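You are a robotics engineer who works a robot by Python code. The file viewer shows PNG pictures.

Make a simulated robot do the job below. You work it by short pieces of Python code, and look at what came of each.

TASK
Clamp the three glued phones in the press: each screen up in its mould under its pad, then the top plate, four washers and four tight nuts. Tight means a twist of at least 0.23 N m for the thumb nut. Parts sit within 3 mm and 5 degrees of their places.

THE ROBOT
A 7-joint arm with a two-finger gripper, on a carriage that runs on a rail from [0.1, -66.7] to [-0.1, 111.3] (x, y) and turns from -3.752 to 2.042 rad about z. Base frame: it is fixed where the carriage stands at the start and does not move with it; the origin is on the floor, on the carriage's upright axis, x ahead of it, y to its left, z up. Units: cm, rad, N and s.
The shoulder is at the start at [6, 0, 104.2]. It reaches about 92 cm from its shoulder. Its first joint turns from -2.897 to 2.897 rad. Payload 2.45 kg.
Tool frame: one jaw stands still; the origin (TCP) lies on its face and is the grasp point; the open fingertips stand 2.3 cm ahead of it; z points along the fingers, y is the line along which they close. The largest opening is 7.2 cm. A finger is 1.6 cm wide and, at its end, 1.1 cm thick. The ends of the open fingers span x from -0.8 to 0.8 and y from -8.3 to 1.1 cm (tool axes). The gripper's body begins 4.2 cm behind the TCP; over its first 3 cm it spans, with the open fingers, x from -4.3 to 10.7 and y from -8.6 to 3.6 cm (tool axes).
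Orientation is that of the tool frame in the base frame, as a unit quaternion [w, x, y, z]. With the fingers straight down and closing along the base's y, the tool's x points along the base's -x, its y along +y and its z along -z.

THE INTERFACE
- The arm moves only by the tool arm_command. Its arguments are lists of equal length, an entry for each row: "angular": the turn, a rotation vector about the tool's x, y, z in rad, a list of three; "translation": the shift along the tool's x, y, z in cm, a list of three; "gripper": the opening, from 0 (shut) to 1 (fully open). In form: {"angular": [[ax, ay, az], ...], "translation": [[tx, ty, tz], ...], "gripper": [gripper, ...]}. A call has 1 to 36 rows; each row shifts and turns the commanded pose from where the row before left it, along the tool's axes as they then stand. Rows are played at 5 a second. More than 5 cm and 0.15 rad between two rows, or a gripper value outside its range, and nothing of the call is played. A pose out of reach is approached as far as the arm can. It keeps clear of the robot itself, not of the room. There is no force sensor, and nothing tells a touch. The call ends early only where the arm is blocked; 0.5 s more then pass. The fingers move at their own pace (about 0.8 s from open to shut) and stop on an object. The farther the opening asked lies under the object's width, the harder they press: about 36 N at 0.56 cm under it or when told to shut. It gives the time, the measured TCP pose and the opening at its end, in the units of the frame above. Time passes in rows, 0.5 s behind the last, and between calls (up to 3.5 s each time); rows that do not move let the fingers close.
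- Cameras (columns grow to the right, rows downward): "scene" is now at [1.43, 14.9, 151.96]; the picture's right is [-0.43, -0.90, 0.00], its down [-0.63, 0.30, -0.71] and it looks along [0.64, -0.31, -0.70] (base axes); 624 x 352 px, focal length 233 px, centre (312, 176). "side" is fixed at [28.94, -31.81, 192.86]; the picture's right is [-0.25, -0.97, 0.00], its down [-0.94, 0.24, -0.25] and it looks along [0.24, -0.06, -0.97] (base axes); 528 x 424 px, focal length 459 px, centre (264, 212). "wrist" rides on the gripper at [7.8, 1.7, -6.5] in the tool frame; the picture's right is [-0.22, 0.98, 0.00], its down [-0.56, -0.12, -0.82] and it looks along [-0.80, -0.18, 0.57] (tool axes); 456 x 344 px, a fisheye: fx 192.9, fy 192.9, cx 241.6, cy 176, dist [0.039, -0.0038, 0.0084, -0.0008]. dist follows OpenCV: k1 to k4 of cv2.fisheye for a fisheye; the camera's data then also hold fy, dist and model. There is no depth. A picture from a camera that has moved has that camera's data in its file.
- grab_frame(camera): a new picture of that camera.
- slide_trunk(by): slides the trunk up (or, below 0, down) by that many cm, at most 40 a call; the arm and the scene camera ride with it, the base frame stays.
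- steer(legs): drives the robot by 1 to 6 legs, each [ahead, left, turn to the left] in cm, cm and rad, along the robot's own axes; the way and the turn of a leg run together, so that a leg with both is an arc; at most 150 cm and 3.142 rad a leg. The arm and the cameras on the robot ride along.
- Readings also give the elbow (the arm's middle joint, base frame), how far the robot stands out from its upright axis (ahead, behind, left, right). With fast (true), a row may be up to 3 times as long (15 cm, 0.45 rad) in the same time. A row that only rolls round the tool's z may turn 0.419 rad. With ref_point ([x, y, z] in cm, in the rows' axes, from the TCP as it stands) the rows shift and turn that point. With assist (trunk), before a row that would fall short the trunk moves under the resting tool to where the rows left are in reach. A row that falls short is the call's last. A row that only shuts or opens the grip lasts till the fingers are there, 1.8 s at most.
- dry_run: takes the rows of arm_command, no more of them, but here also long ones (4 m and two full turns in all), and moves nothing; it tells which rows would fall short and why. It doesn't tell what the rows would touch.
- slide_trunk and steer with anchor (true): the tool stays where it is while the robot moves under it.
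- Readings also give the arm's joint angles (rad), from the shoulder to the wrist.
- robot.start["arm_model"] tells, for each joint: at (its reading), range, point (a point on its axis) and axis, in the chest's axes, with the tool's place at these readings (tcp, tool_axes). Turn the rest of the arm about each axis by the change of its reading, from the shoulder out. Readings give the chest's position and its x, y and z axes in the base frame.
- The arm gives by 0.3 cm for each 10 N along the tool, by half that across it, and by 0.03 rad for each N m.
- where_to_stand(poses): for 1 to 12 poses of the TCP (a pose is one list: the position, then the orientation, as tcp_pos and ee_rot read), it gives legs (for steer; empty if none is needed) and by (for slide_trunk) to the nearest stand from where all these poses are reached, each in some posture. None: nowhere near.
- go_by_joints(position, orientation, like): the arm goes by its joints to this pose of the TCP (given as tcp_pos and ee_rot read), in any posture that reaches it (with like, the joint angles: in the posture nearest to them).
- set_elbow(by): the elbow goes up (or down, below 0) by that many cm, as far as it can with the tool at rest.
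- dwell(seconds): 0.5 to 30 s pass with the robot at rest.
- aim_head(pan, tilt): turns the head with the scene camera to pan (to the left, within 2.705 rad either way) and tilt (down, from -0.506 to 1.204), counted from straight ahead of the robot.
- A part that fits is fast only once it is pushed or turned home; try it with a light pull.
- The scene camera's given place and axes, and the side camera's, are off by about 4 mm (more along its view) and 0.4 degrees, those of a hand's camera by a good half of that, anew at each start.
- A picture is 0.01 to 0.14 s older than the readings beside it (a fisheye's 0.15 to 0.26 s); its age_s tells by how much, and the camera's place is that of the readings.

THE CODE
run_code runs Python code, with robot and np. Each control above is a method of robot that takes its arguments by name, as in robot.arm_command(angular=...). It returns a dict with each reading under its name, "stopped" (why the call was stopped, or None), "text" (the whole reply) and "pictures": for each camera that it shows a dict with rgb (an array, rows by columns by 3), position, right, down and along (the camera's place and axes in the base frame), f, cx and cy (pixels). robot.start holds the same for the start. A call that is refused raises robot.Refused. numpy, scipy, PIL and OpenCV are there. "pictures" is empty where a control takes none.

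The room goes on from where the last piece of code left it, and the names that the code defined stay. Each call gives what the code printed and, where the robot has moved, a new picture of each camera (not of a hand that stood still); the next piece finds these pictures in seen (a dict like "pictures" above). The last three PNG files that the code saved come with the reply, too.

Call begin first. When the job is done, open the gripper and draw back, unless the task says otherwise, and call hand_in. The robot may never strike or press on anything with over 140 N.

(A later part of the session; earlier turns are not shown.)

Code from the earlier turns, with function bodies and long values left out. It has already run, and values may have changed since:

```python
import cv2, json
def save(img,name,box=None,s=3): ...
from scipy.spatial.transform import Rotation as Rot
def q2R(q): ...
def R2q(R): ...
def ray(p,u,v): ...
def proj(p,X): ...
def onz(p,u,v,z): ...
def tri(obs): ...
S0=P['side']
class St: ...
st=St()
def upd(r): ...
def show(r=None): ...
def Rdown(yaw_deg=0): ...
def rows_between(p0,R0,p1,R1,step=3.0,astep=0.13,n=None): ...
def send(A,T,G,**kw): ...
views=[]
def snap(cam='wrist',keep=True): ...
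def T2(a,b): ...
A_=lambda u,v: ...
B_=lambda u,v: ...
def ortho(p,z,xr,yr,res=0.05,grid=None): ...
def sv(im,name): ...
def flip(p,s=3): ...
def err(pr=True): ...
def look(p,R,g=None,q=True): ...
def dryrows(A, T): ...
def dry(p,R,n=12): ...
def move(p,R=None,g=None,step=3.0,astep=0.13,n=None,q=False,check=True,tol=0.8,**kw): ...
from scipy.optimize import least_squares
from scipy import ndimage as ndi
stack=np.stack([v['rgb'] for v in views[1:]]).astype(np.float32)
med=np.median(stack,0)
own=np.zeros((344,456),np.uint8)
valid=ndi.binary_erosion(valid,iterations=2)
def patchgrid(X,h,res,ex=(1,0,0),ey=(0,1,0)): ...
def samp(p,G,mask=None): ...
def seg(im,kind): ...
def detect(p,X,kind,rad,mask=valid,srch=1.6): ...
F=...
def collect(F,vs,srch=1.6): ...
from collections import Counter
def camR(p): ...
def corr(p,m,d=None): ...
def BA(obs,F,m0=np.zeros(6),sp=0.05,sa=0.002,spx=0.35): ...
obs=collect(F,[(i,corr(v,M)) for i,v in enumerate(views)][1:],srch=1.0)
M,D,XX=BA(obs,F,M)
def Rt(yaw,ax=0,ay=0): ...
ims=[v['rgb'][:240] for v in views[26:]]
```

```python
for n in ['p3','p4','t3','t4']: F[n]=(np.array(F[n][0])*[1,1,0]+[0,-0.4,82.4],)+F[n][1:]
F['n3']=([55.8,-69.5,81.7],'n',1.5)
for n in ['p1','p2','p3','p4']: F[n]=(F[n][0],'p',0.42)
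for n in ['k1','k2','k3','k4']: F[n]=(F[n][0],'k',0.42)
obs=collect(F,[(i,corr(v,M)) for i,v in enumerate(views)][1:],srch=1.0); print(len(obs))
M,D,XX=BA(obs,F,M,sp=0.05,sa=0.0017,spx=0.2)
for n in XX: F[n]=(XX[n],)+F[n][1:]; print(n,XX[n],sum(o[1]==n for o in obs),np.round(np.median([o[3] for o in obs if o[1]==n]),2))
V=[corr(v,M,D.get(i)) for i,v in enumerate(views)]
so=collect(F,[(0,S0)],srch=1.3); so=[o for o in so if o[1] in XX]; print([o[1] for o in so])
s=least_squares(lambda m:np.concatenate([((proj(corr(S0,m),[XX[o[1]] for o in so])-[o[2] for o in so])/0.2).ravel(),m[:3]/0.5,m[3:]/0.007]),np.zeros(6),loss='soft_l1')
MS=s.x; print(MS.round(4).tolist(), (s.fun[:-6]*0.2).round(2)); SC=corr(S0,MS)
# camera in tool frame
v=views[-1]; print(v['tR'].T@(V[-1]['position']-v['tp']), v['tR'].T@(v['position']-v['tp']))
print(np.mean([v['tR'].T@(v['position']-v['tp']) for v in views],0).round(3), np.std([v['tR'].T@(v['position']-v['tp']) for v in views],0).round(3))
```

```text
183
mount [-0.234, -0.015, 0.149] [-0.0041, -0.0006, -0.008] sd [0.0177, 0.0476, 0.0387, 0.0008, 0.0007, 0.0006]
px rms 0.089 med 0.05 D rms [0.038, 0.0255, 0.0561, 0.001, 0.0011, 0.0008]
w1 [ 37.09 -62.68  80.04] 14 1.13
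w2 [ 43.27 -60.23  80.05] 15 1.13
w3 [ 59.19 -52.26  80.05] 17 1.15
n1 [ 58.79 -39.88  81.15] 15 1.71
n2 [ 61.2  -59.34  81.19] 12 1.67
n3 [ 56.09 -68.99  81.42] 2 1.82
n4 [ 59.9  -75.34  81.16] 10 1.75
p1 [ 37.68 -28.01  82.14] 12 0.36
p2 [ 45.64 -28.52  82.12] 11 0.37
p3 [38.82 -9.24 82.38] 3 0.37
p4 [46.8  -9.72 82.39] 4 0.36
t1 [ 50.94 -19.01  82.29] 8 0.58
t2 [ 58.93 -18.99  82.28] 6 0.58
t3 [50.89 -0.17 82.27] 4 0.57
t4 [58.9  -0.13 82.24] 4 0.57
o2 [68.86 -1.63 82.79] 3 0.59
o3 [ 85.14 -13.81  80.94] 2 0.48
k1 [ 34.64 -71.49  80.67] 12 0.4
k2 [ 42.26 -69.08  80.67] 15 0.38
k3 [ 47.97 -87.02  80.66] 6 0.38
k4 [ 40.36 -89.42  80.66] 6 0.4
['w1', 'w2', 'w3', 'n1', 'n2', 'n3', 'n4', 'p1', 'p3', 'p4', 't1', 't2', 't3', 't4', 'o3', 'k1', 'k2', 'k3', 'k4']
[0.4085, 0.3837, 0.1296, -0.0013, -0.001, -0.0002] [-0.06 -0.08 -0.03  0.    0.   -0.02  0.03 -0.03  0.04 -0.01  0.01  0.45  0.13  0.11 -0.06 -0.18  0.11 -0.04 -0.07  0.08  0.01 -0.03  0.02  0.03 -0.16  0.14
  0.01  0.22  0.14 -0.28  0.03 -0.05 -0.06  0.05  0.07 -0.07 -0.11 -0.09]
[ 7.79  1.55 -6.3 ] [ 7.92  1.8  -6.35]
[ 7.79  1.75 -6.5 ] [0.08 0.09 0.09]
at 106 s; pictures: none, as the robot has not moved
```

```python
# nominal camera-in-tool from averages
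ct=np.mean([v['tR'].T@(v['position']-v['tp']) for v in views],0)
cRt=Rot.from_matrix([v['tR'].T@camR(v) for v in views]).mean().as_matrix()
print(ct.round(3),cRt.round(4).tolist(), Rot.from_matrix([v['tR'].T@camR(v)@cRt.T for v in views]).as_rotvec().std(0).round(4).tolist())
CT=ct+cRt@M[:3]; CR=cRt@Rot.from_rotvec(M[3:]).as_matrix()   # true camera in the tool frame
def tool_of(q):
    R=camR(q)@CR.T; return q['position']-R@CT,R
def cam_at(p,R,base):
    q=dict(base); q['position']=p+R@CT; q['right'],q['down'],q['along']=(R@CR).T; return q
def fitG(L):
    def f(x):
        G=Rot.from_rotvec(x[3:]).as_matrix(); c=np.mean([l[0] for l in L],0)
        return np.concatenate([np.concatenate([(l[2]-(G@(l[0]-c)+c+x[:3]))/0.1,Rot.from_matrix(l[3]@(G@l[1]).T).as_rotvec()/0.003]) for l in L])
    s=least_squares(f,np.zeros(6)); return s.x,s.fun.reshape(-1,6)*[.1,.1,.1,.003,.003,.003]
for rg in (range(20,26),range(26,34)):
    for nm,g in (('read',lambda i:(views[i]['tp'],views[i]['tR'])),('camraw',lambda i:tool_of(corr(views[i],M))),('BA',lambda i:tool_of(V[i]))):
        x,rr=fitG([(views[i]['cp'],views[i]['cR'])+tuple(g(i)) for i in rg]); print(nm,x.round(4).tolist(),rr.std(0).round(4).tolist())
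    print(rr.round(3).tolist())
for nm,g in (('read',lambda i:(views[i]['tp'],views[i]['tR'])),('camraw',lambda i:tool_of(corr(views[i],M)))):
    print(nm,'vs BA',np.std([g(i)[0]-tool_of(V[i])[0] for i in D],0).round(3))
```

```text
[ 7.79  1.75 -6.5 ] [[-0.2176, -0.5605, -0.799], [0.976, -0.1253, -0.1779], [-0.0004, -0.8186, 0.5743]] [0.0017, 0.0014, 0.0014]
read [0.05, -0.265, -0.1233, 0.0017, 0.0056, -0.0085] [0.0578, 0.1069, 0.1693, 0.0018, 0.0012, 0.0013]
camraw [-0.0157, -0.2601, -0.0844, -0.0002, 0.0034, -0.0091] [0.0767, 0.0952, 0.1934, 0.0011, 0.0011, 0.0017]
BA [-0.0239, -0.2596, -0.1102, 0.0003, 0.0034, -0.0082] [0.0633, 0.0681, 0.1116, 0.0022, 0.0012, 0.0016]
[[-0.087, -0.038, 0.161, 0.002, 0.001, -0.001], [0.093, 0.07, -0.053, 0.001, 0.001, -0.001], [0.028, -0.03, 0.099, 0.002, 0.0, -0.0], [-0.063, -0.097, -0.06, 0.002, 0.0, -0.001], [-0.022, -0.01, -0.178, -0.003, -0.003, 0.001], [0.051, 0.105, 0.031, -0.002, -0.0, 0.003]]
read [0.0087, -0.1087, -0.1538, -0.0027, -0.0003, -0.0029] [0.1023, 0.0706, 0.1063, 0.0013, 0.0023, 0.0026]
camraw [-0.0275, -0.0705, -0.1892, -0.003, -0.0007, -0.0023] [0.112, 0.1007, 0.0924, 0.0017, 0.0025, 0.0029]
BA [-0.0286, -0.0756, -0.1921, -0.0033, -0.0005, -0.0029] [0.0932, 0.084, 0.0792, 0.0018, 0.003, 0.0027]
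[[0.125, -0.069, -0.033, -0.002, -0.002, -0.004], [0.069, 0.079, 0.009, -0.002, 0.003, 0.004], [-0.16, 0.01, 0.025, -0.001, 0.003, -0.0], [-0.134, 0.089, 0.132, 0.001, 0.0, 0.001], [0.007, -0.133, -0.072, 0.002, -0.001, 0.004], [0.002, -0.092, 0.066, -0.001, -0.004, -0.003], [0.018, 0.105, -0.145, 0.001, 0.004, -0.001], [0.074, 0.012, 0.017, 0.003, -0.004, 0.001]]
read vs BA [0.05 0.06 0.08]
camraw vs BA [0.05 0.03 0.06]
at 106 s; pictures: none, as the robot has not moved
```

```python
def vview(p,X,half=3.0,npx=400,up=(0,0,1)):
    # virtual pinhole view centred on X
    X=np.array(X,float); d=X-p['position']; d/=np.linalg.norm(d)
    rgt=np.cross(d,up); 
    if np.linalg.norm(rgt)<0.2: rgt=np.cross(d,(1,0,0))
    rgt/=np.linalg.norm(rgt); dn=np.cross(d,rgt)
    t=(np.arange(npx)-(npx-1)/2)*2*half/npx; A,B=np.meshgrid(t,t,indexing='ij')
    G=X+A[...,None]*dn+B[...,None]*rgt; dist=np.linalg.norm(X-p['position'])
    q={'position':p['position'],'right':rgt,'down':dn,'along':d,'f':dist*npx/(2*half),'cx':(npx-1)/2,'cy':(npx-1)/2,'rgb':samp(p,G)}
    return q
def grid(ims,n):
    ims=list(ims)
    while len(ims)%n: ims.append(ims[0]*0)
    return np.vstack([np.hstack(ims[i:i+n]) for i in range(0,len(ims),n)])
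def lab(im,t): im=im.copy(); cv2.putText(im,str(t),(4,16),0,0.55,(255,255,0),1); return im
def best(X,n=6,idx=None,minel=0.0,maxel=1.0):
    o=[]
    for i,v in enumerate(V):
        if i==0 or (idx is not None and i not in idx): continue
        uv=proj(v,X)[0]; d=np.array(X)-v['position']; el=-d[2]/np.linalg.norm(d)
        if 3<uv[0]<452 and 3<uv[1]<340 and valid[int(uv[1]),int(uv[0])] and minel<=el<=maxel: o.append((np.linalg.norm(d),i))
    return [i for _,i in sorted(o)[:n]]
X=[44.3,-48.7,85]
sv(grid([lab(vview(V[i],X,5,440)['rgb'],i) for i in best(X,6,maxel=0.85)],3),'a.png')
X=[54.6,-52.2,81]
sv(grid([lab(vview(V[i],X,3,330)['rgb'],i) for i in best(X,12)],4),'b.png')
```

```text
at 106 s; pictures: a.png, b.png
```

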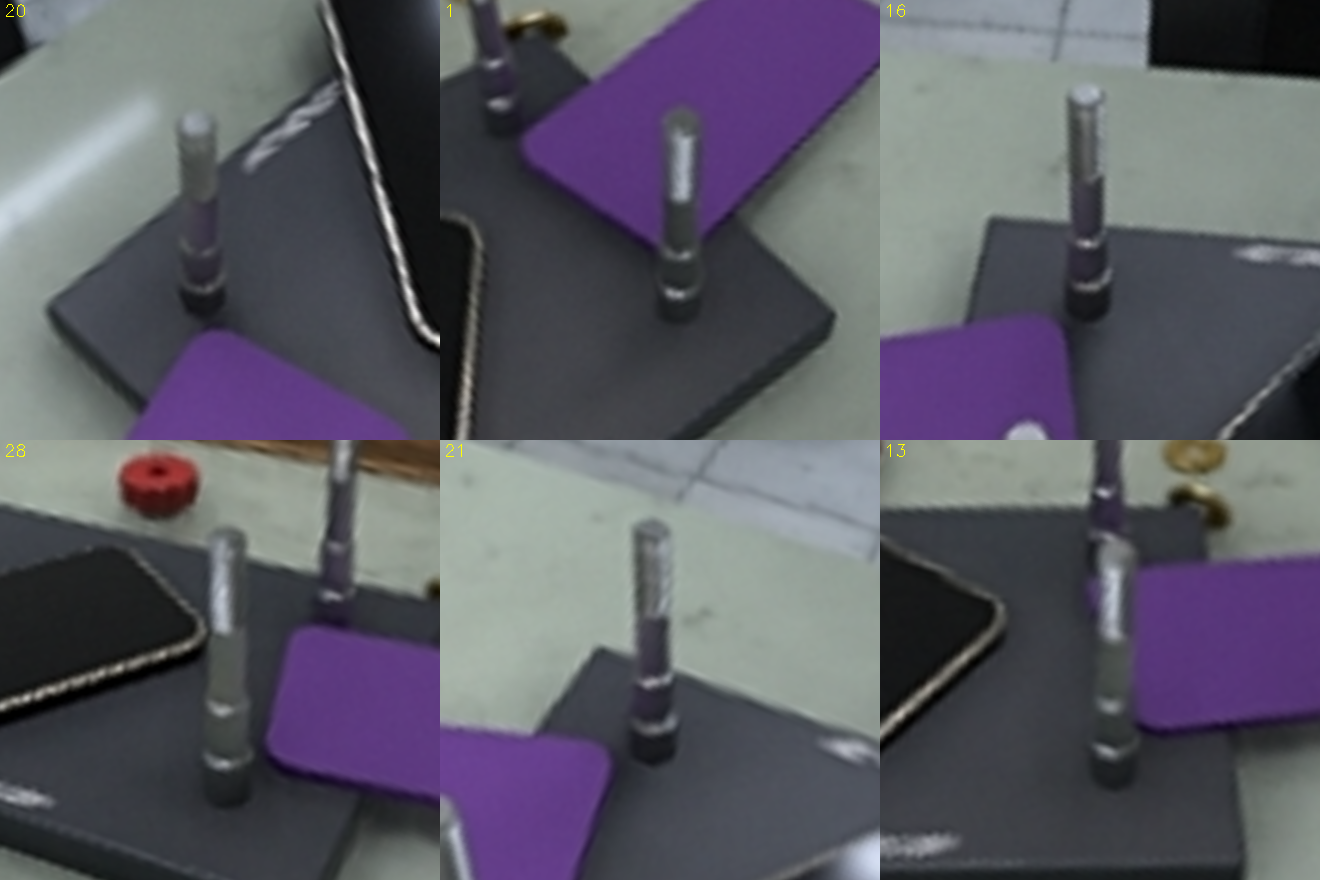

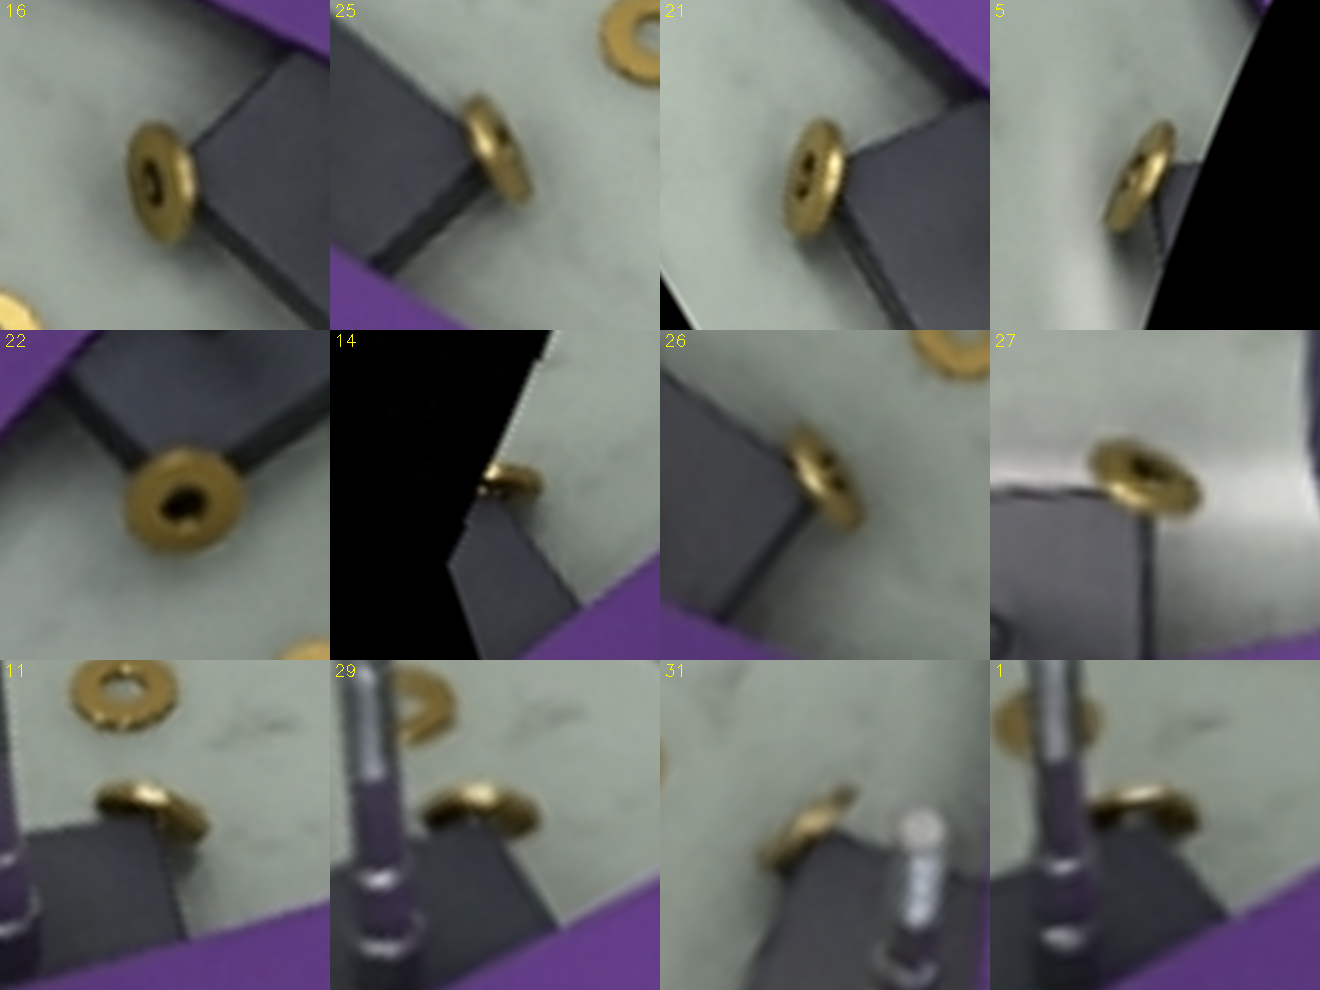

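```python
ims=[]
for X in ([44.5,-40,82],[69,-24.5,82],[75.5,-42.5,82]):
    ims+=[lab(vview(V[i],X,8,340)['rgb'],i) for i in best(X,4)]
sv(grid(ims,4),'a.png')
ims=[]
for n in ['n1','n2','n3','n4']:
    X=F[n][0]; ims+=[lab(vview(V[i],X,2.5,260)['rgb'],(n,i)) for i in best(X,1)+best(X,4,maxel=0.6)]
sv(grid(ims,5),'b.png')
ims=[]
for X in ([41.3,-79,82],[49,-54,81.5],[79,-63,81]):
    ims+=[lab(vview(V[i],X,11 if X[0]<42 else 8,340)['rgb'],i) for i in best(X,2)+best(X,2,maxel=0.6)]
sv(grid(ims,4),'c.png')
```

```text
at 106 s; pictures: a.png, b.png, c.png
```

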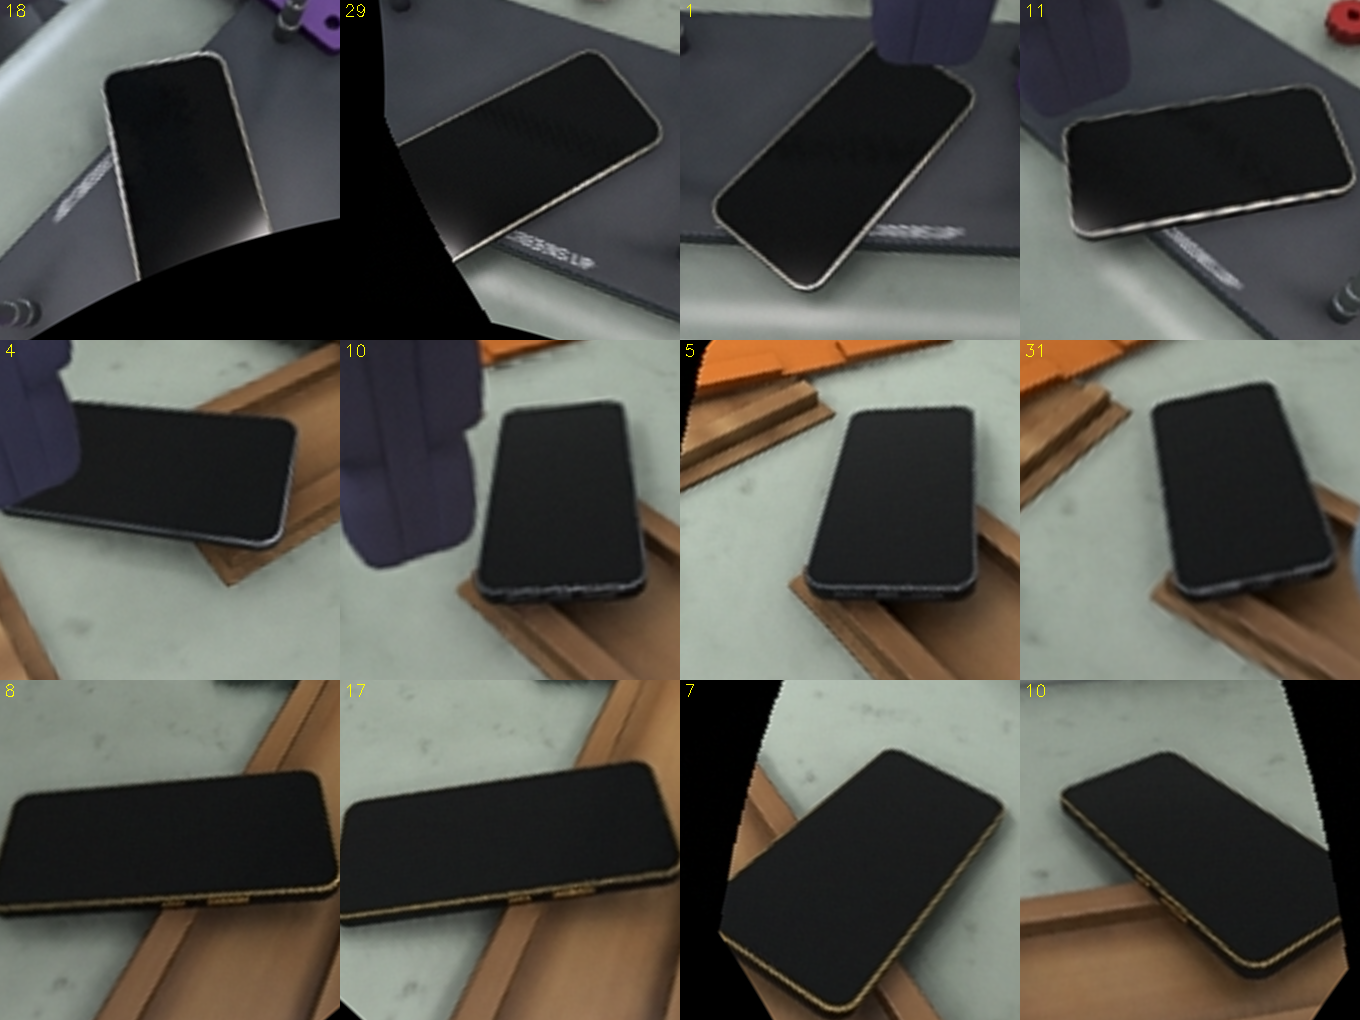

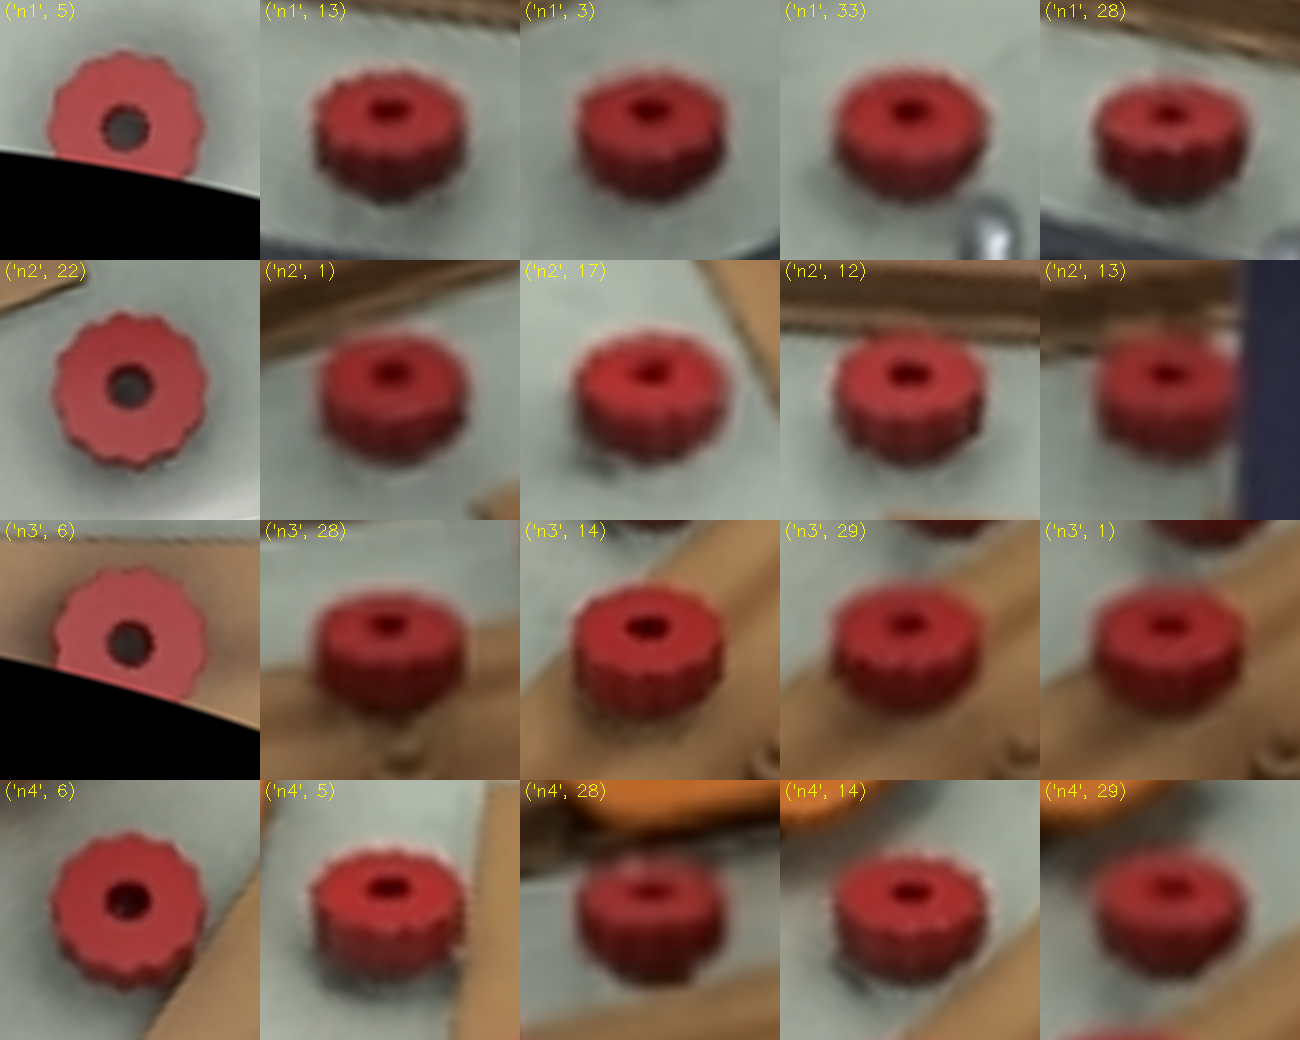

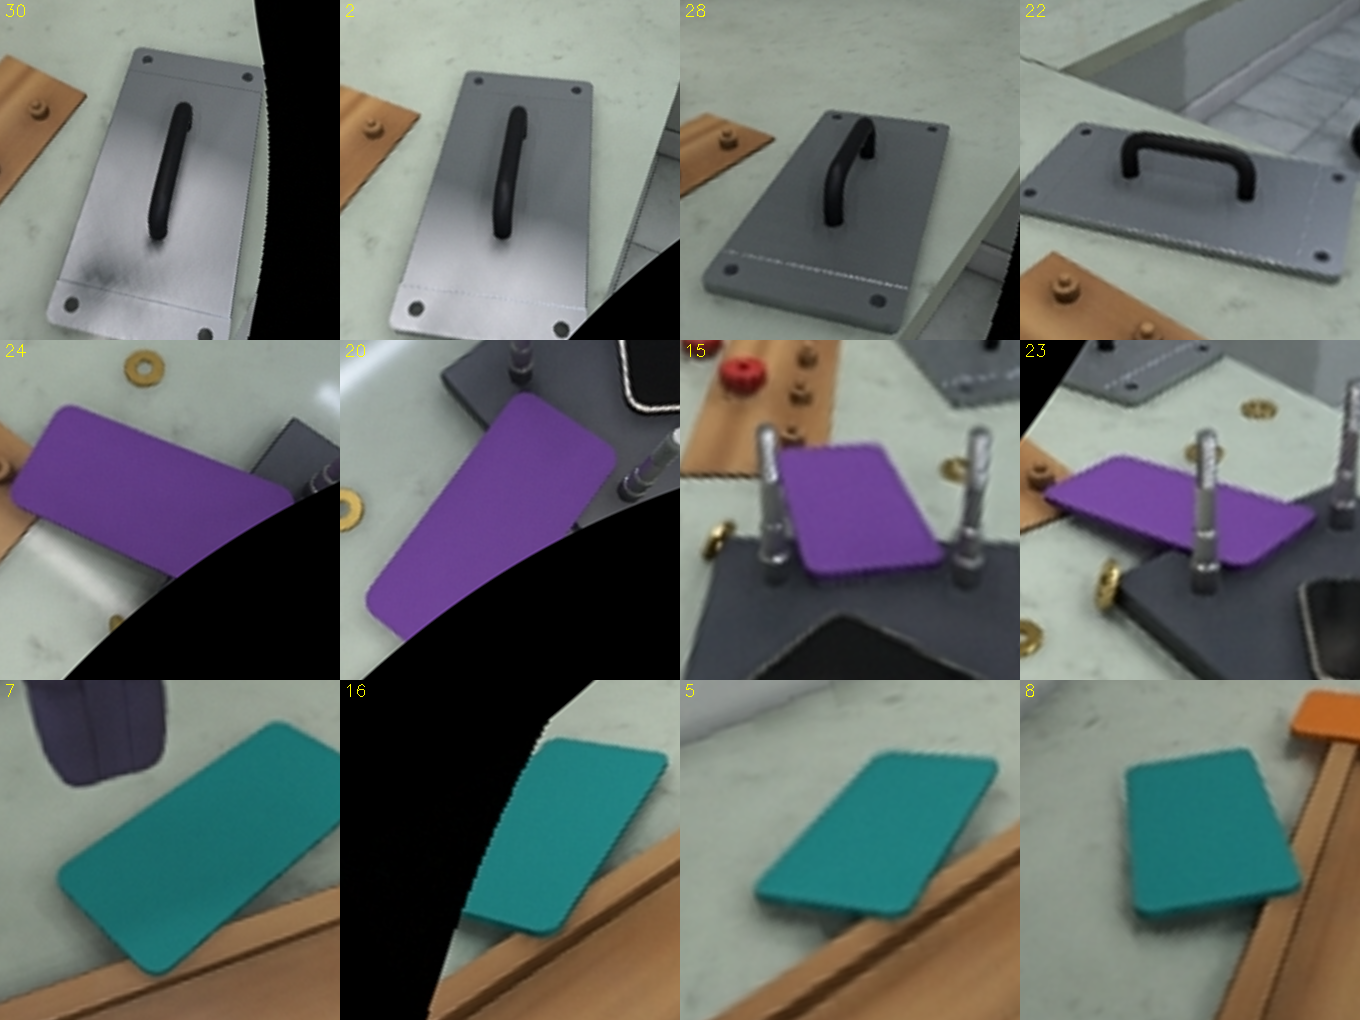

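```python
def Rob(x): return Rot.from_euler('ZYX',[x[3],x[4],x[5]]).as_matrix()
def outline(L,W,rc,sp=0.5,corners=True):
    P_=[];N=[];K=[]
    for s in (1,-1):
        for t in np.linspace(-1,1,int((L-2*rc)/sp)+1): P_.append((t,s,0));N.append((0,s))
        for t in np.linspace(-1,1,int((W-2*rc)/sp)+1): P_.append((s,t,0));N.append((s,0))
    if corners:
        for sx in(1,-1):
            for sy in(1,-1): P_.append((sx,sy,0));N.append((sx*.7071,sy*.7071))
    return np.array(P_,float),np.array(N,float)
def opts(x,U,N,low):
    # x: cx,cy,cz(top),yaw,pitch,roll,L,W,T,rc
    R=Rob(x); loc=np.stack([U[:,0]*(x[6]/2-x[9])+N[:,0]*x[9],U[:,1]*(x[7]/2-x[9])+N[:,1]*x[9],-low*x[8]],1)
    return x[:3]+loc@R.T, np.c_[N,np.zeros(len(N))]@R.T
def feat(im,kind):
    f=im.astype(np.float32)+2; r,g,b=f[...,0],f[...,1],f[...,2]
    if kind=='p': return np.clip(((r+b)/2-g)/35,-0.1,1.2)
    if kind=='t': return np.clip(((g+b)/2-r)/80,-0.0,1.2)
    if kind=='o': return np.clip((r-b-40)/110,-0.0,1.3)
    if kind=='dark': return 1-np.clip((f.mean(-1)-25)/110,0,1)
    if kind=='base': return 1-np.clip((f.mean(-1)-60)/90,0,1)
def edges(x,kind,vs,S,masks=None,top=False,ming=0.3,sel=None,maxd=45):
    U,N=outline(x[6],x[7],x[9]); out=[]
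    if sel is not None: k=sel(U,N); U=U[k];N=N[k]
    for vi,v in enumerate(vs):
        Pt,Nw=opts(x,U,N,np.zeros(len(U)))
        low=(((v['position']-Pt)*Nw).sum(1)>0)*(0.0 if top else 1.0)
        Pp,_=opts(x,U,N,low); R=Rob(x); Tw=np.cross(R[:,2],Nw)
        uv=proj(v,Pp); t=proj(v,Pp+0.05*Tw)-uv; nn=proj(v,Pp+0.05*Nw)-uv
        t/=np.linalg.norm(t,axis=1,keepdims=True); n=np.c_[t[:,1],-t[:,0]]; sc=(n*nn).sum(1)/0.05; n*=np.sign(sc)[:,None]; sc=abs(sc)
        Spx=np.clip(S*sc,1.75,12); ss=np.arange(-14,14.01,0.25)
        Q=uv[:,None,:]+ss[None,:,None]*n[:,None,:]
        prof=sum(cv2.remap(v['rgb'].astype(np.float32),(Q[...,0]+k*t[:,0:1]).astype(np.float32),(Q[...,1]+k*t[:,1:2]).astype(np.float32),cv2.INTER_LINEAR) for k in(-1,0,1))/3
        mk=v.get('mask',valid if v.get('model')=='fisheye' else np.ones(v['rgb'].shape[:2],bool))
        mm=cv2.remap(mk.astype(np.uint8),Q[...,0].astype(np.float32),Q[...,1].astype(np.float32),cv2.INTER_NEAREST)
        f=feat(prof,kind) if isinstance(kind,str) else kind(prof)
        g=-ndi.gaussian_filter1d(f,2.5,axis=1,order=1)*4*2.3
        dist=np.linalg.norm(Pp-v['position'],axis=1); front=((Pp-v['position'])@v['along'])>-0.1*dist
        for j in range(len(U)):
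            w=abs(ss)<=Spx[j]
            if not front[j] or sc[j]<2.5 or (dist[j]>maxd and v.get('model')=='fisheye') or not mm[j][abs(ss)<=Spx[j]+1.5].all(): continue
            gg=np.where(w,g[j],-9); k=gg.argmax()
            if gg[k]<ming or gg[k-1]==-9 or gg[k+1]==-9: continue
            d=0.5*(gg[k-1]-gg[k+1])/(gg[k-1]-2*gg[k]+gg[k+1]-1e-9)
            out.append((vi,j,low[j],*(uv[j]+n[j]*(ss[k]+d*0.25)),*n[j]))
    return U,N,np.array(out)
def fitbox(x,kind,vs,free=range(10),Ss=(0.9,0.6,0.4,0.25,0.2),prior=None,pr=True,pv=0.04,**kw):
    x=np.array(x,float); free=list(free); x00=x.copy()
    sg=np.array([3,3,2,.3,.3,.3,1,1,0.3,0.3]) if prior is None else np.array(prior)
    for S in Ss:
        U,N,E=edges(x,kind,vs,S,**kw); ids=np.unique(E[:,0]).astype(int)
        def res(z,raw=False):
            y=x.copy(); y[free]=z[:len(free)]; r=[]; dd=z[len(free):].reshape(-1,3)
            for a,i in enumerate(ids):
                e=E[E[:,0]==i]; j=e[:,1].astype(int); Pp,_=opts(y,U[j],N[j],e[:,2])
                r.append(((proj(vs[i],Pp+dd[a]*pv)-e[:,3:5])*e[:,5:7]).sum(1))
            r=np.concatenate(r)
            return r if raw else np.concatenate([r/0.35,((y-x00)/sg)[free],dd.ravel()])
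        def loss(z):
            nE=len(E); rho=np.stack([z,np.ones_like(z),np.zeros_like(z)]); t=1+z[:nE]
            rho[0,:nE]=np.log(t); rho[1,:nE]=1/t; rho[2,:nE]=-1/t**2; return rho
        s=least_squares(res,np.r_[x[free],np.zeros(3*len(ids))],loss=loss,f_scale=1.0 if S<0.5 else 2.5,x_scale='jac',max_nfev=30); x[free]=s.x[:len(free)]
    r=res(s.x,True)
    if pr: print('c',x[:3].round(2),'ypr',np.degrees(x[3:6]).round(2),'LWT rc',x[6:].round(2),'n',len(E),'views',len(ids),'med',np.median(abs(r)).round(2),'inl',(abs(r)<0.7).mean().round(2))
    return x
def drawbox(q,x,col=(0,255,0),bottom=True):
    im=q['rgb'].copy(); U,N=outline(x[6],x[7],x[9],0.4)
    for lo,c in ((0,col),(1,(255,0,0)))[:2 if bottom else 1]:
        for u in proj(q,opts(x,U,N,np.full(len(U),lo))[0]): cv2.circle(im,(int(round(u[0]*8)),int(round(u[1]*8))),6,c,-1,cv2.LINE_AA,3)
    return im
def init(cs,zs,T,rc):
    Pp=np.array([onz(SC,u-0.4,v-0.4,z) for (u,v),z in zip(cs,zs)]); c=Pp.mean(0)
    a=(Pp[1]-Pp[0]+Pp[2]-Pp[3])/2; b=(Pp[3]-Pp[0]+Pp[2]-Pp[1])/2
    if np.linalg.norm(a)<np.linalg.norm(b): a,b=b,a
    n=np.cross(a,b); n*=np.sign(n[2])/np.linalg.norm(n); ex=a/np.linalg.norm(a); R=np.stack([ex,np.cross(n,ex),n],1)
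    return np.r_[c,Rot.from_matrix(R).as_euler('ZYX'),np.linalg.norm(a),np.linalg.norm(b),T,rc]
O={}
O['padT']=init([B_(420,58),B_(510,145),B_(285,303),B_(200,213)],[80.4,81,82,81.4],0.4,0.8)
O['padO']=init([B_(553,165),B_(673,135),B_(762,382),B_(640,412)],[82]*4,0.4,0.8)
O['padP']=init([B_(185,767),B_(402,658),B_(460,757),B_(243,873)],[81.8,81,81,81.8],0.4,0.8)
O['phA']=init([A_(985,755),A_(1105,800),A_(1005,1060),A_(880,1010)],[82]*4,0.8,0.9)
O['phB']=init([A_(497,358),A_(725,490),A_(655,603),A_(427,467)],[81.2,83,82.6,80.8],0.8,0.9)
O['phC']=init([A_(858,185),A_(1060,378),A_(950,468),A_(752,263)],[80.8,82.8,83.3,81.3],0.8,0.9)
KIND={'padT':'t','padO':'o','padP':'p','phA':'dark','phB':'dark','phC':'dark'}
VS=V[1:]+[SC]
for n in ['padT','padO','padP','phB','phC']:
    print(n,O[n].round(2)); O[n]=fitbox(O[n],KIND[n],VS)
ims=[]
for n in ['padT','padO','padP','phB','phC']:
    ims+=[lab(drawbox(vview(V[i],O[n][:3],9,270),O[n]),(n,i)) for i in best(O[n][:3],5)]
sv(grid(ims,5),'a.png')
```

```text
padT [ 79.32 -66.06  81.2    1.98  -0.06   0.09  15.73   7.01   0.4    0.8 ]
c [ 79.35 -66.05  81.19] ypr [112.33  -3.     7.85] LWT rc [15.63  7.19  0.24  1.  ] n 469 views 9 med 0.08 inl 1.0
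padO [ 69.91 -79.53  82.     3.14   0.     0.    14.44   6.66   0.4    0.8 ]
c [ 69.97 -79.64  81.87] ypr [180.33   0.29  -0.74] LWT rc [14.25  6.69  0.18  1.01] n 475 views 11 med 0.1 inl 1.0
padP [ 49.09 -55.31  81.4   -1.33   0.06   0.    12.62   5.87   0.4    0.8 ]
c [ 49.08 -55.26  81.35] ypr [-76.98   6.18   1.41] LWT rc [13.06  6.01  0.21  1.  ] n 1263 views 26 med 0.09 inl 1.0
phB [ 72.18 -24.87  81.9   -2.4   -0.12   0.06  14.66   6.79   0.8    0.9 ]
c [ 72.17 -24.71  82.04] ypr [-137.63   -8.13    9.06] LWT rc [14.6   6.92  0.87  0.95] n 414 views 16 med 0.09 inl 0.97
phC [ 76.32 -43.26  82.05  -2.68  -0.12  -0.07  16.04   7.46   0.8    0.9 ]
c [ 76.38 -43.17  82.03] ypr [-153.87   -7.97   -3.72] LWT rc [15.95  7.44 -0.1   1.  ] n 599 views 14 med 0.09 inl 0.98
at 106 s; pictures: a.png
```

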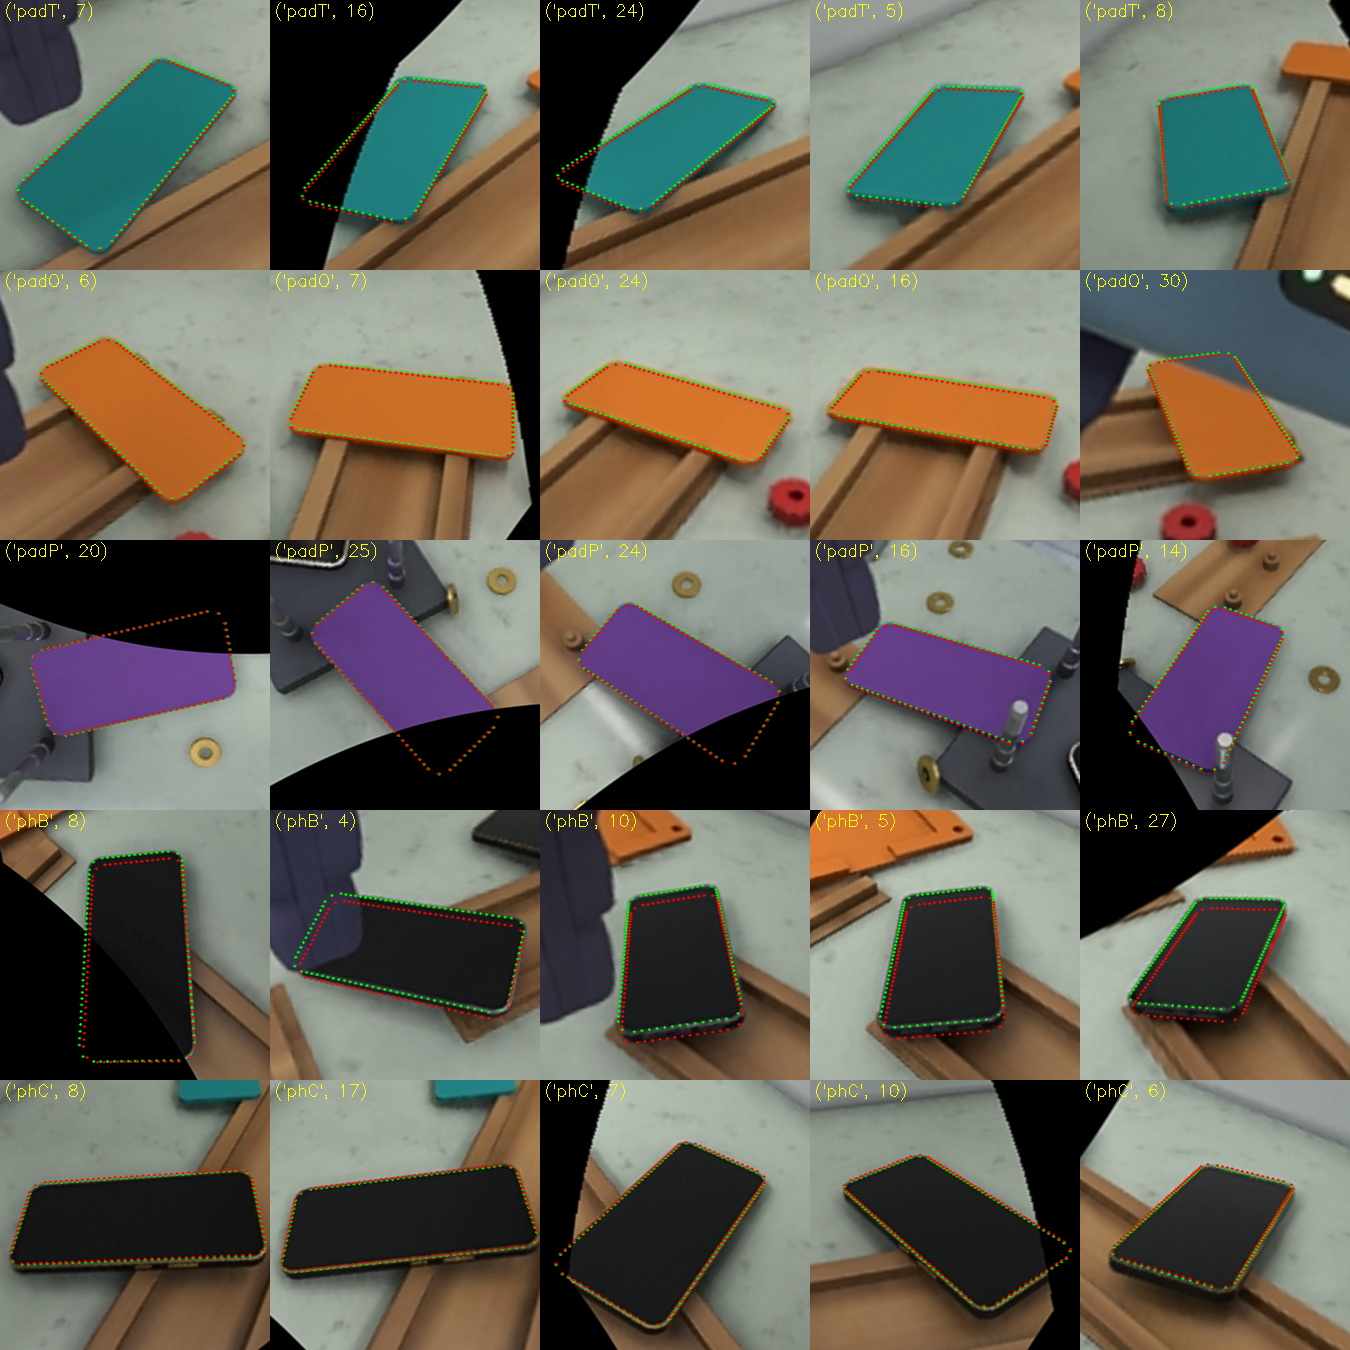

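```python
def from_holes(H,T):
    H=np.array(H); c=H.mean(0); a=(H[2]+H[3]-H[0]-H[1])/2; b=(H[1]+H[3]-H[0]-H[2])/2
    print('pattern',np.linalg.norm(a).round(3),np.linalg.norm(b).round(3))
    n=np.cross(a,b); n*=np.sign(n[2])/np.linalg.norm(n); ex=a/np.linalg.norm(a); R=np.stack([ex,np.cross(n,ex),n],1)
    return np.r_[c,Rot.from_matrix(R).as_euler('ZYX'),21.6,10.8,T,0.6]
O['mT']=from_holes([XX[k] for k in('t1','t2','t3','t4')],0.9)
O['mP']=from_holes([XX[k] for k in('p1','p2','p3','p4')],0.9)
O['top']=from_holes([XX[k] for k in('k1','k2','k4','k3')],0.8)
O['mO']=from_holes([[67.1,-9.4,82.8],[68.86,-1.63,82.79],[85.14,-13.81,80.94],[86.9,-6.0,81]],0.9)
for n,k in (('mT','t'),('mP','p'),('mO','o')):
    KIND[n]=k; print(n,O[n].round(2)); O[n]=fitbox(O[n],k,VS,Ss=(0.6,0.4,0.25,0.2))
O['base']=np.array([48.3,-39.2,81.2,np.pi/2,0,0,25,13.4,1.2,0.1])
O['base']=fitbox(O['base'],'base',VS,free=[0,1,2,3,6,7,8])
def planeview(v,x,dz=0,m=1.5,res=0.04):
    R=Rob(x); a=np.arange(-x[6]/2-m,x[6]/2+m,res); b=np.arange(x[7]/2+m,-x[7]/2-m,-res); B,A=np.meshgrid(b,a,indexing='ij')
    G=x[:3]+A[...,None]*R[:,0]+B[...,None]*R[:,1]+dz*R[:,2]; im=samp(v,G).copy()
    for t in range(-12,13):
        u=int(round((t-a[0])/res)); cv2.line(im,(u,0),(u,12 if t%5 else 24),(255,255,0),1)
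        w_=int(round((b[0]-t)/res)); cv2.line(im,(0,w_),(12 if t%5 else 24,w_),(255,255,0),1)
    return im
xx=lambda n:np.r_[O[n][:6],22,11,O[n][8:]]
sv(grid([lab(planeview(V[i],xx(n)),(n,i)) for n,i in (('mT',32),('mT',10),('mP',3),('mP',15),('mO',4),('mO',9))],2),'a.png')
```

```text
pattern 18.853 8.007
pattern 18.82 7.987
pattern 18.823 7.987
pattern 18.656 7.986
mT [54.92 -9.57 82.27  1.57  0.    0.   21.6  10.8   0.9   0.6 ]
c [54.91 -9.57 82.3 ] ypr [90.    0.11  0.05] LWT rc [21.21 10.56  0.17  0.68] n 902 views 13 med 0.11 inl 0.92
mP [ 42.24 -18.87  82.26   1.51  -0.01   0.    21.6   10.8    0.9    0.6 ]
c [ 42.26 -18.85  82.28] ypr [86.41 -0.88 -0.23] LWT rc [21.26 10.63  0.12  0.74] n 1285 views 22 med 0.1 inl 0.95
mO [77.   -7.71 81.88 -0.24  0.1   0.   21.6  10.8   0.9   0.6 ]
c [76.95 -7.64 81.92] ypr [-13.8    3.14   5.7 ] LWT rc [21.06 10.47  0.43  0.73] n 589 views 11 med 0.13 inl 0.94
c [ 47.97 -39.63  81.16] ypr [90.08  0.    0.  ] LWT rc [24.99 13.58  1.18  0.1 ] n 2067 views 30 med 0.09 inl 0.96
at 106 s; pictures: a.png
```

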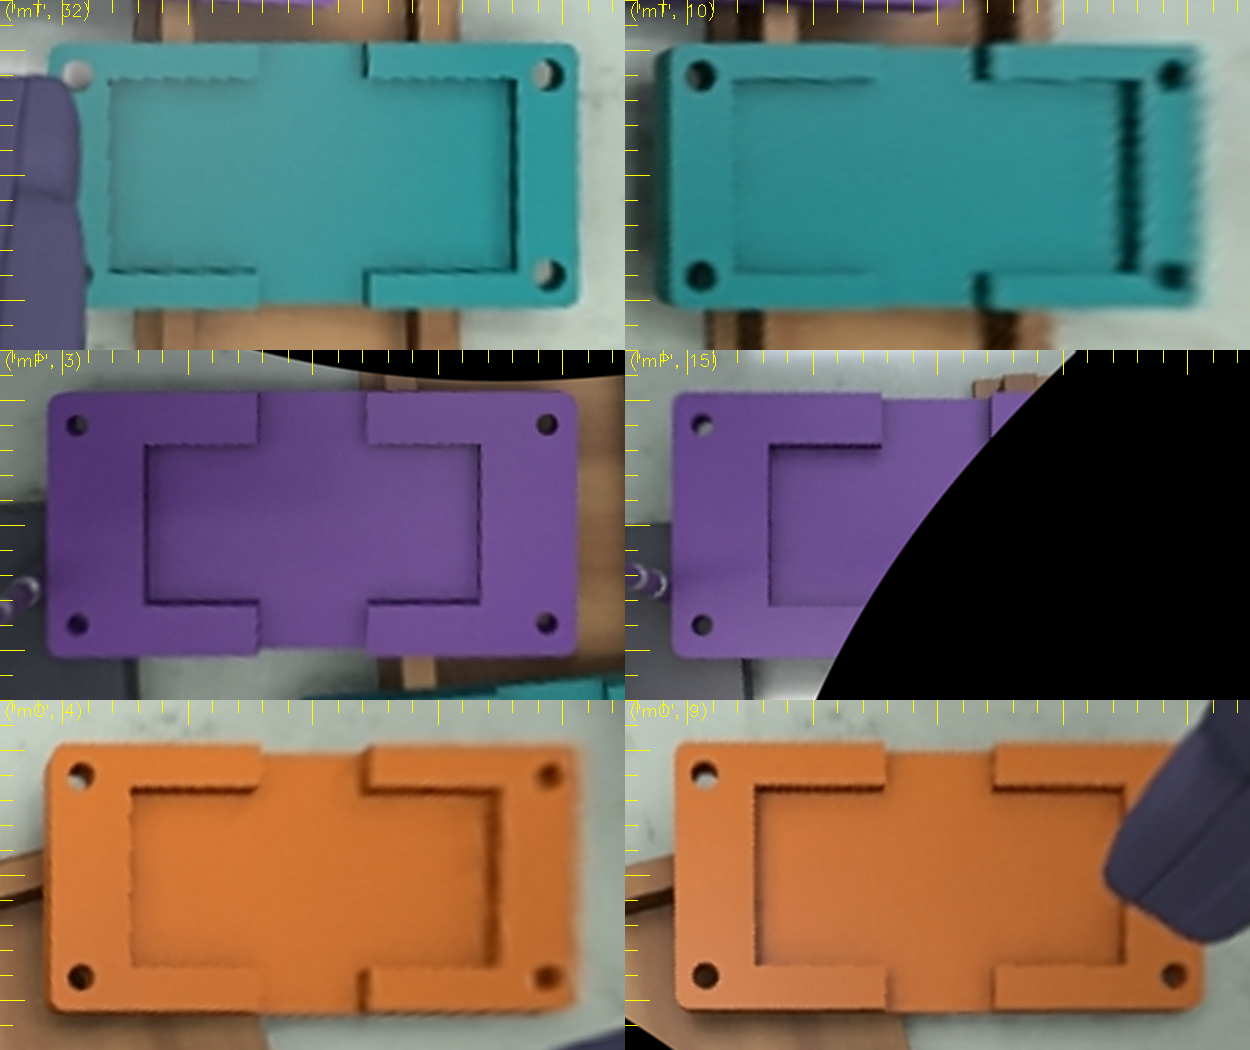

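```python
hist=[]   # (commanded p,R, measured p,R) in free air since the last resync
def meas(r=None,p=None):
    r=r or st.r
    ps=[np.array(r['tcp_pos'])]; Rs=[q2R(r['ee_rot'])]
    w=r['pictures'].get('wrist') if r.get('pictures') else None
    if w is not None:
        a,b=tool_of(corr(w,M)); ps.append(a); Rs.append(b)
    return np.mean(ps,0),Rot.from_matrix(Rs).mean().as_matrix()
def recenter():
    # correct my idea of the commanded pose by the mean error since the last resync
    global hist
    if len(hist)<3: return
    x,rr=fitG(hist); G=Rot.from_rotvec(x[3:]).as_matrix(); c=np.mean([l[0] for l in hist],0)
    f=lambda p:G@(p-c)+c+x[:3]
    hist=[(f(l[0]),G@l[1],l[2],l[3]) for l in hist]; st.cp=f(st.cp); st.cR=G@st.cR
def note_free():
    hist.append((st.cp.copy(),st.cR.copy())+tuple(meas())); recenter()
hist=[(views[i]['cp'],views[i]['cR'])+tuple(tool_of(V[i])) for i in range(26,34)]; recenter()
move([45,-30,115],Rdown(0),g=0.4); note_free()
Rh=np.array([[0,0,1.],[0,1,0],[-1,0,0]])   # fingers along +x, tool x down
print(dry([58,-36,135],Rh))
Rh2=np.array([[0,0,1.],[0,-1,0],[1,0,0]])
print(dry([58,-36,135],Rh2))
```

```text
t 107.7 tcp [45.09, -29.84, 114.98] z [-0.002, -0.0, -1.0] y [-0.002, 1.0, 0.0] gap 2.87 J [-0.501, 0.134, -0.382, 1.902, -0.314, 1.319, -0.276] stop None
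   err [ 0.09  0.16 -0.02] ang [0.0, 0.002, 0.002]
every row is in reach
every row is in reach
at 108 s; pictures: scene, wrist, side
```

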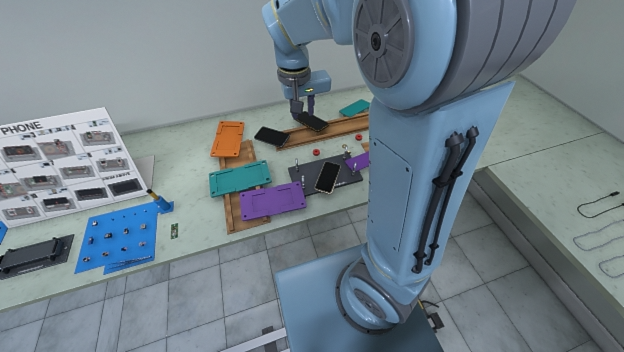

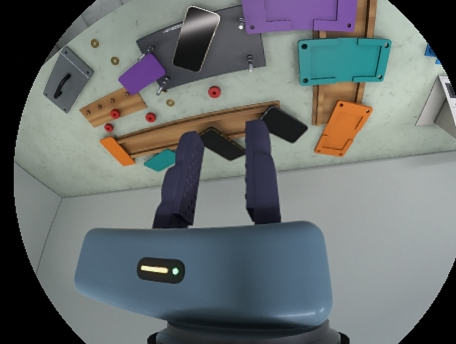

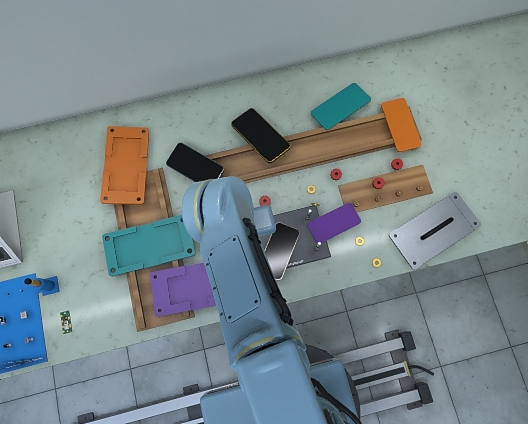

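```python
Pq=np.array([50,-33,146.]); d=Pq-SC['position']; d/=np.linalg.norm(d)
ey=np.array([0,1.,0]); ey-=d*(d@ey); ey/=np.linalg.norm(ey); Rq=np.stack([d,ey,np.cross(d,ey)],1)
move(Pq,Rq); upd(robot.dwell(seconds=0.5)); note_free()
def sidepic():
    p=dict(robot.grab_frame(camera='side')['pictures']['side']); return corr(p,MS)
def toolview(c,ax1,ax2,r1,r2,off=(0,0,0),res=0.025,pose=None):
    p,R=pose or meas(); a=np.arange(r1[0],r1[1],res); b=np.arange(r2[1],r2[0],-res); B,A=np.meshgrid(b,a,indexing='ij')
    G=p+R@np.array(off,float)+A[...,None]*R[:,ax1]+B[...,None]*R[:,ax2]; im=samp(c,G).copy()
    for t in range(-40,40):
        for s_ in range(-40,40):
            cv2.circle(im,(int(round((t-a[0])/res)),int(round((b[0]-s_)/res))),2 if (t==0 or s_==0) else 1,(255,255,0) if (t%5==0 or s_%5==0) else (0,255,255),-1)
    return im
g1=sidepic(); pose1=meas(); sv(toolview(g1,2,1,(-28,5),(-11,10),pose=pose1),'a.png')
move(Pq,Rq@Rot.from_euler('z',90,degrees=True).as_matrix()); upd(robot.dwell(seconds=0.5)); note_free()
g2=sidepic(); pose2=meas(); sv(toolview(g2,2,0,(-28,5),(-8,13),pose=pose2),'b.png')
```

```text
t 112.7 tcp [49.97, -33.01, 146.0] z [0.91, 0.005, 0.415] y [0.003, 1.0, -0.018] gap 2.87 J [0.77, -0.283, 0.679, 2.082, 0.175, -0.855, 0.452] stop None
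   err [-0.03 -0.01  0.  ] ang [-0.0027, 0.0043, 0.0046]
t 116.2 tcp [49.99, -32.96, 146.02] z [0.909, 0.003, 0.416] y [-0.416, 0.016, 0.909] gap 2.87 J [0.309, -0.216, 0.34, 2.08, 0.29, -0.853, 1.784] stop None
   err [-0.01  0.04  0.02] ang [-0.0001, 0.0025, 0.0037]
at 117 s; pictures: scene, wrist, side, a.png, b.png
```

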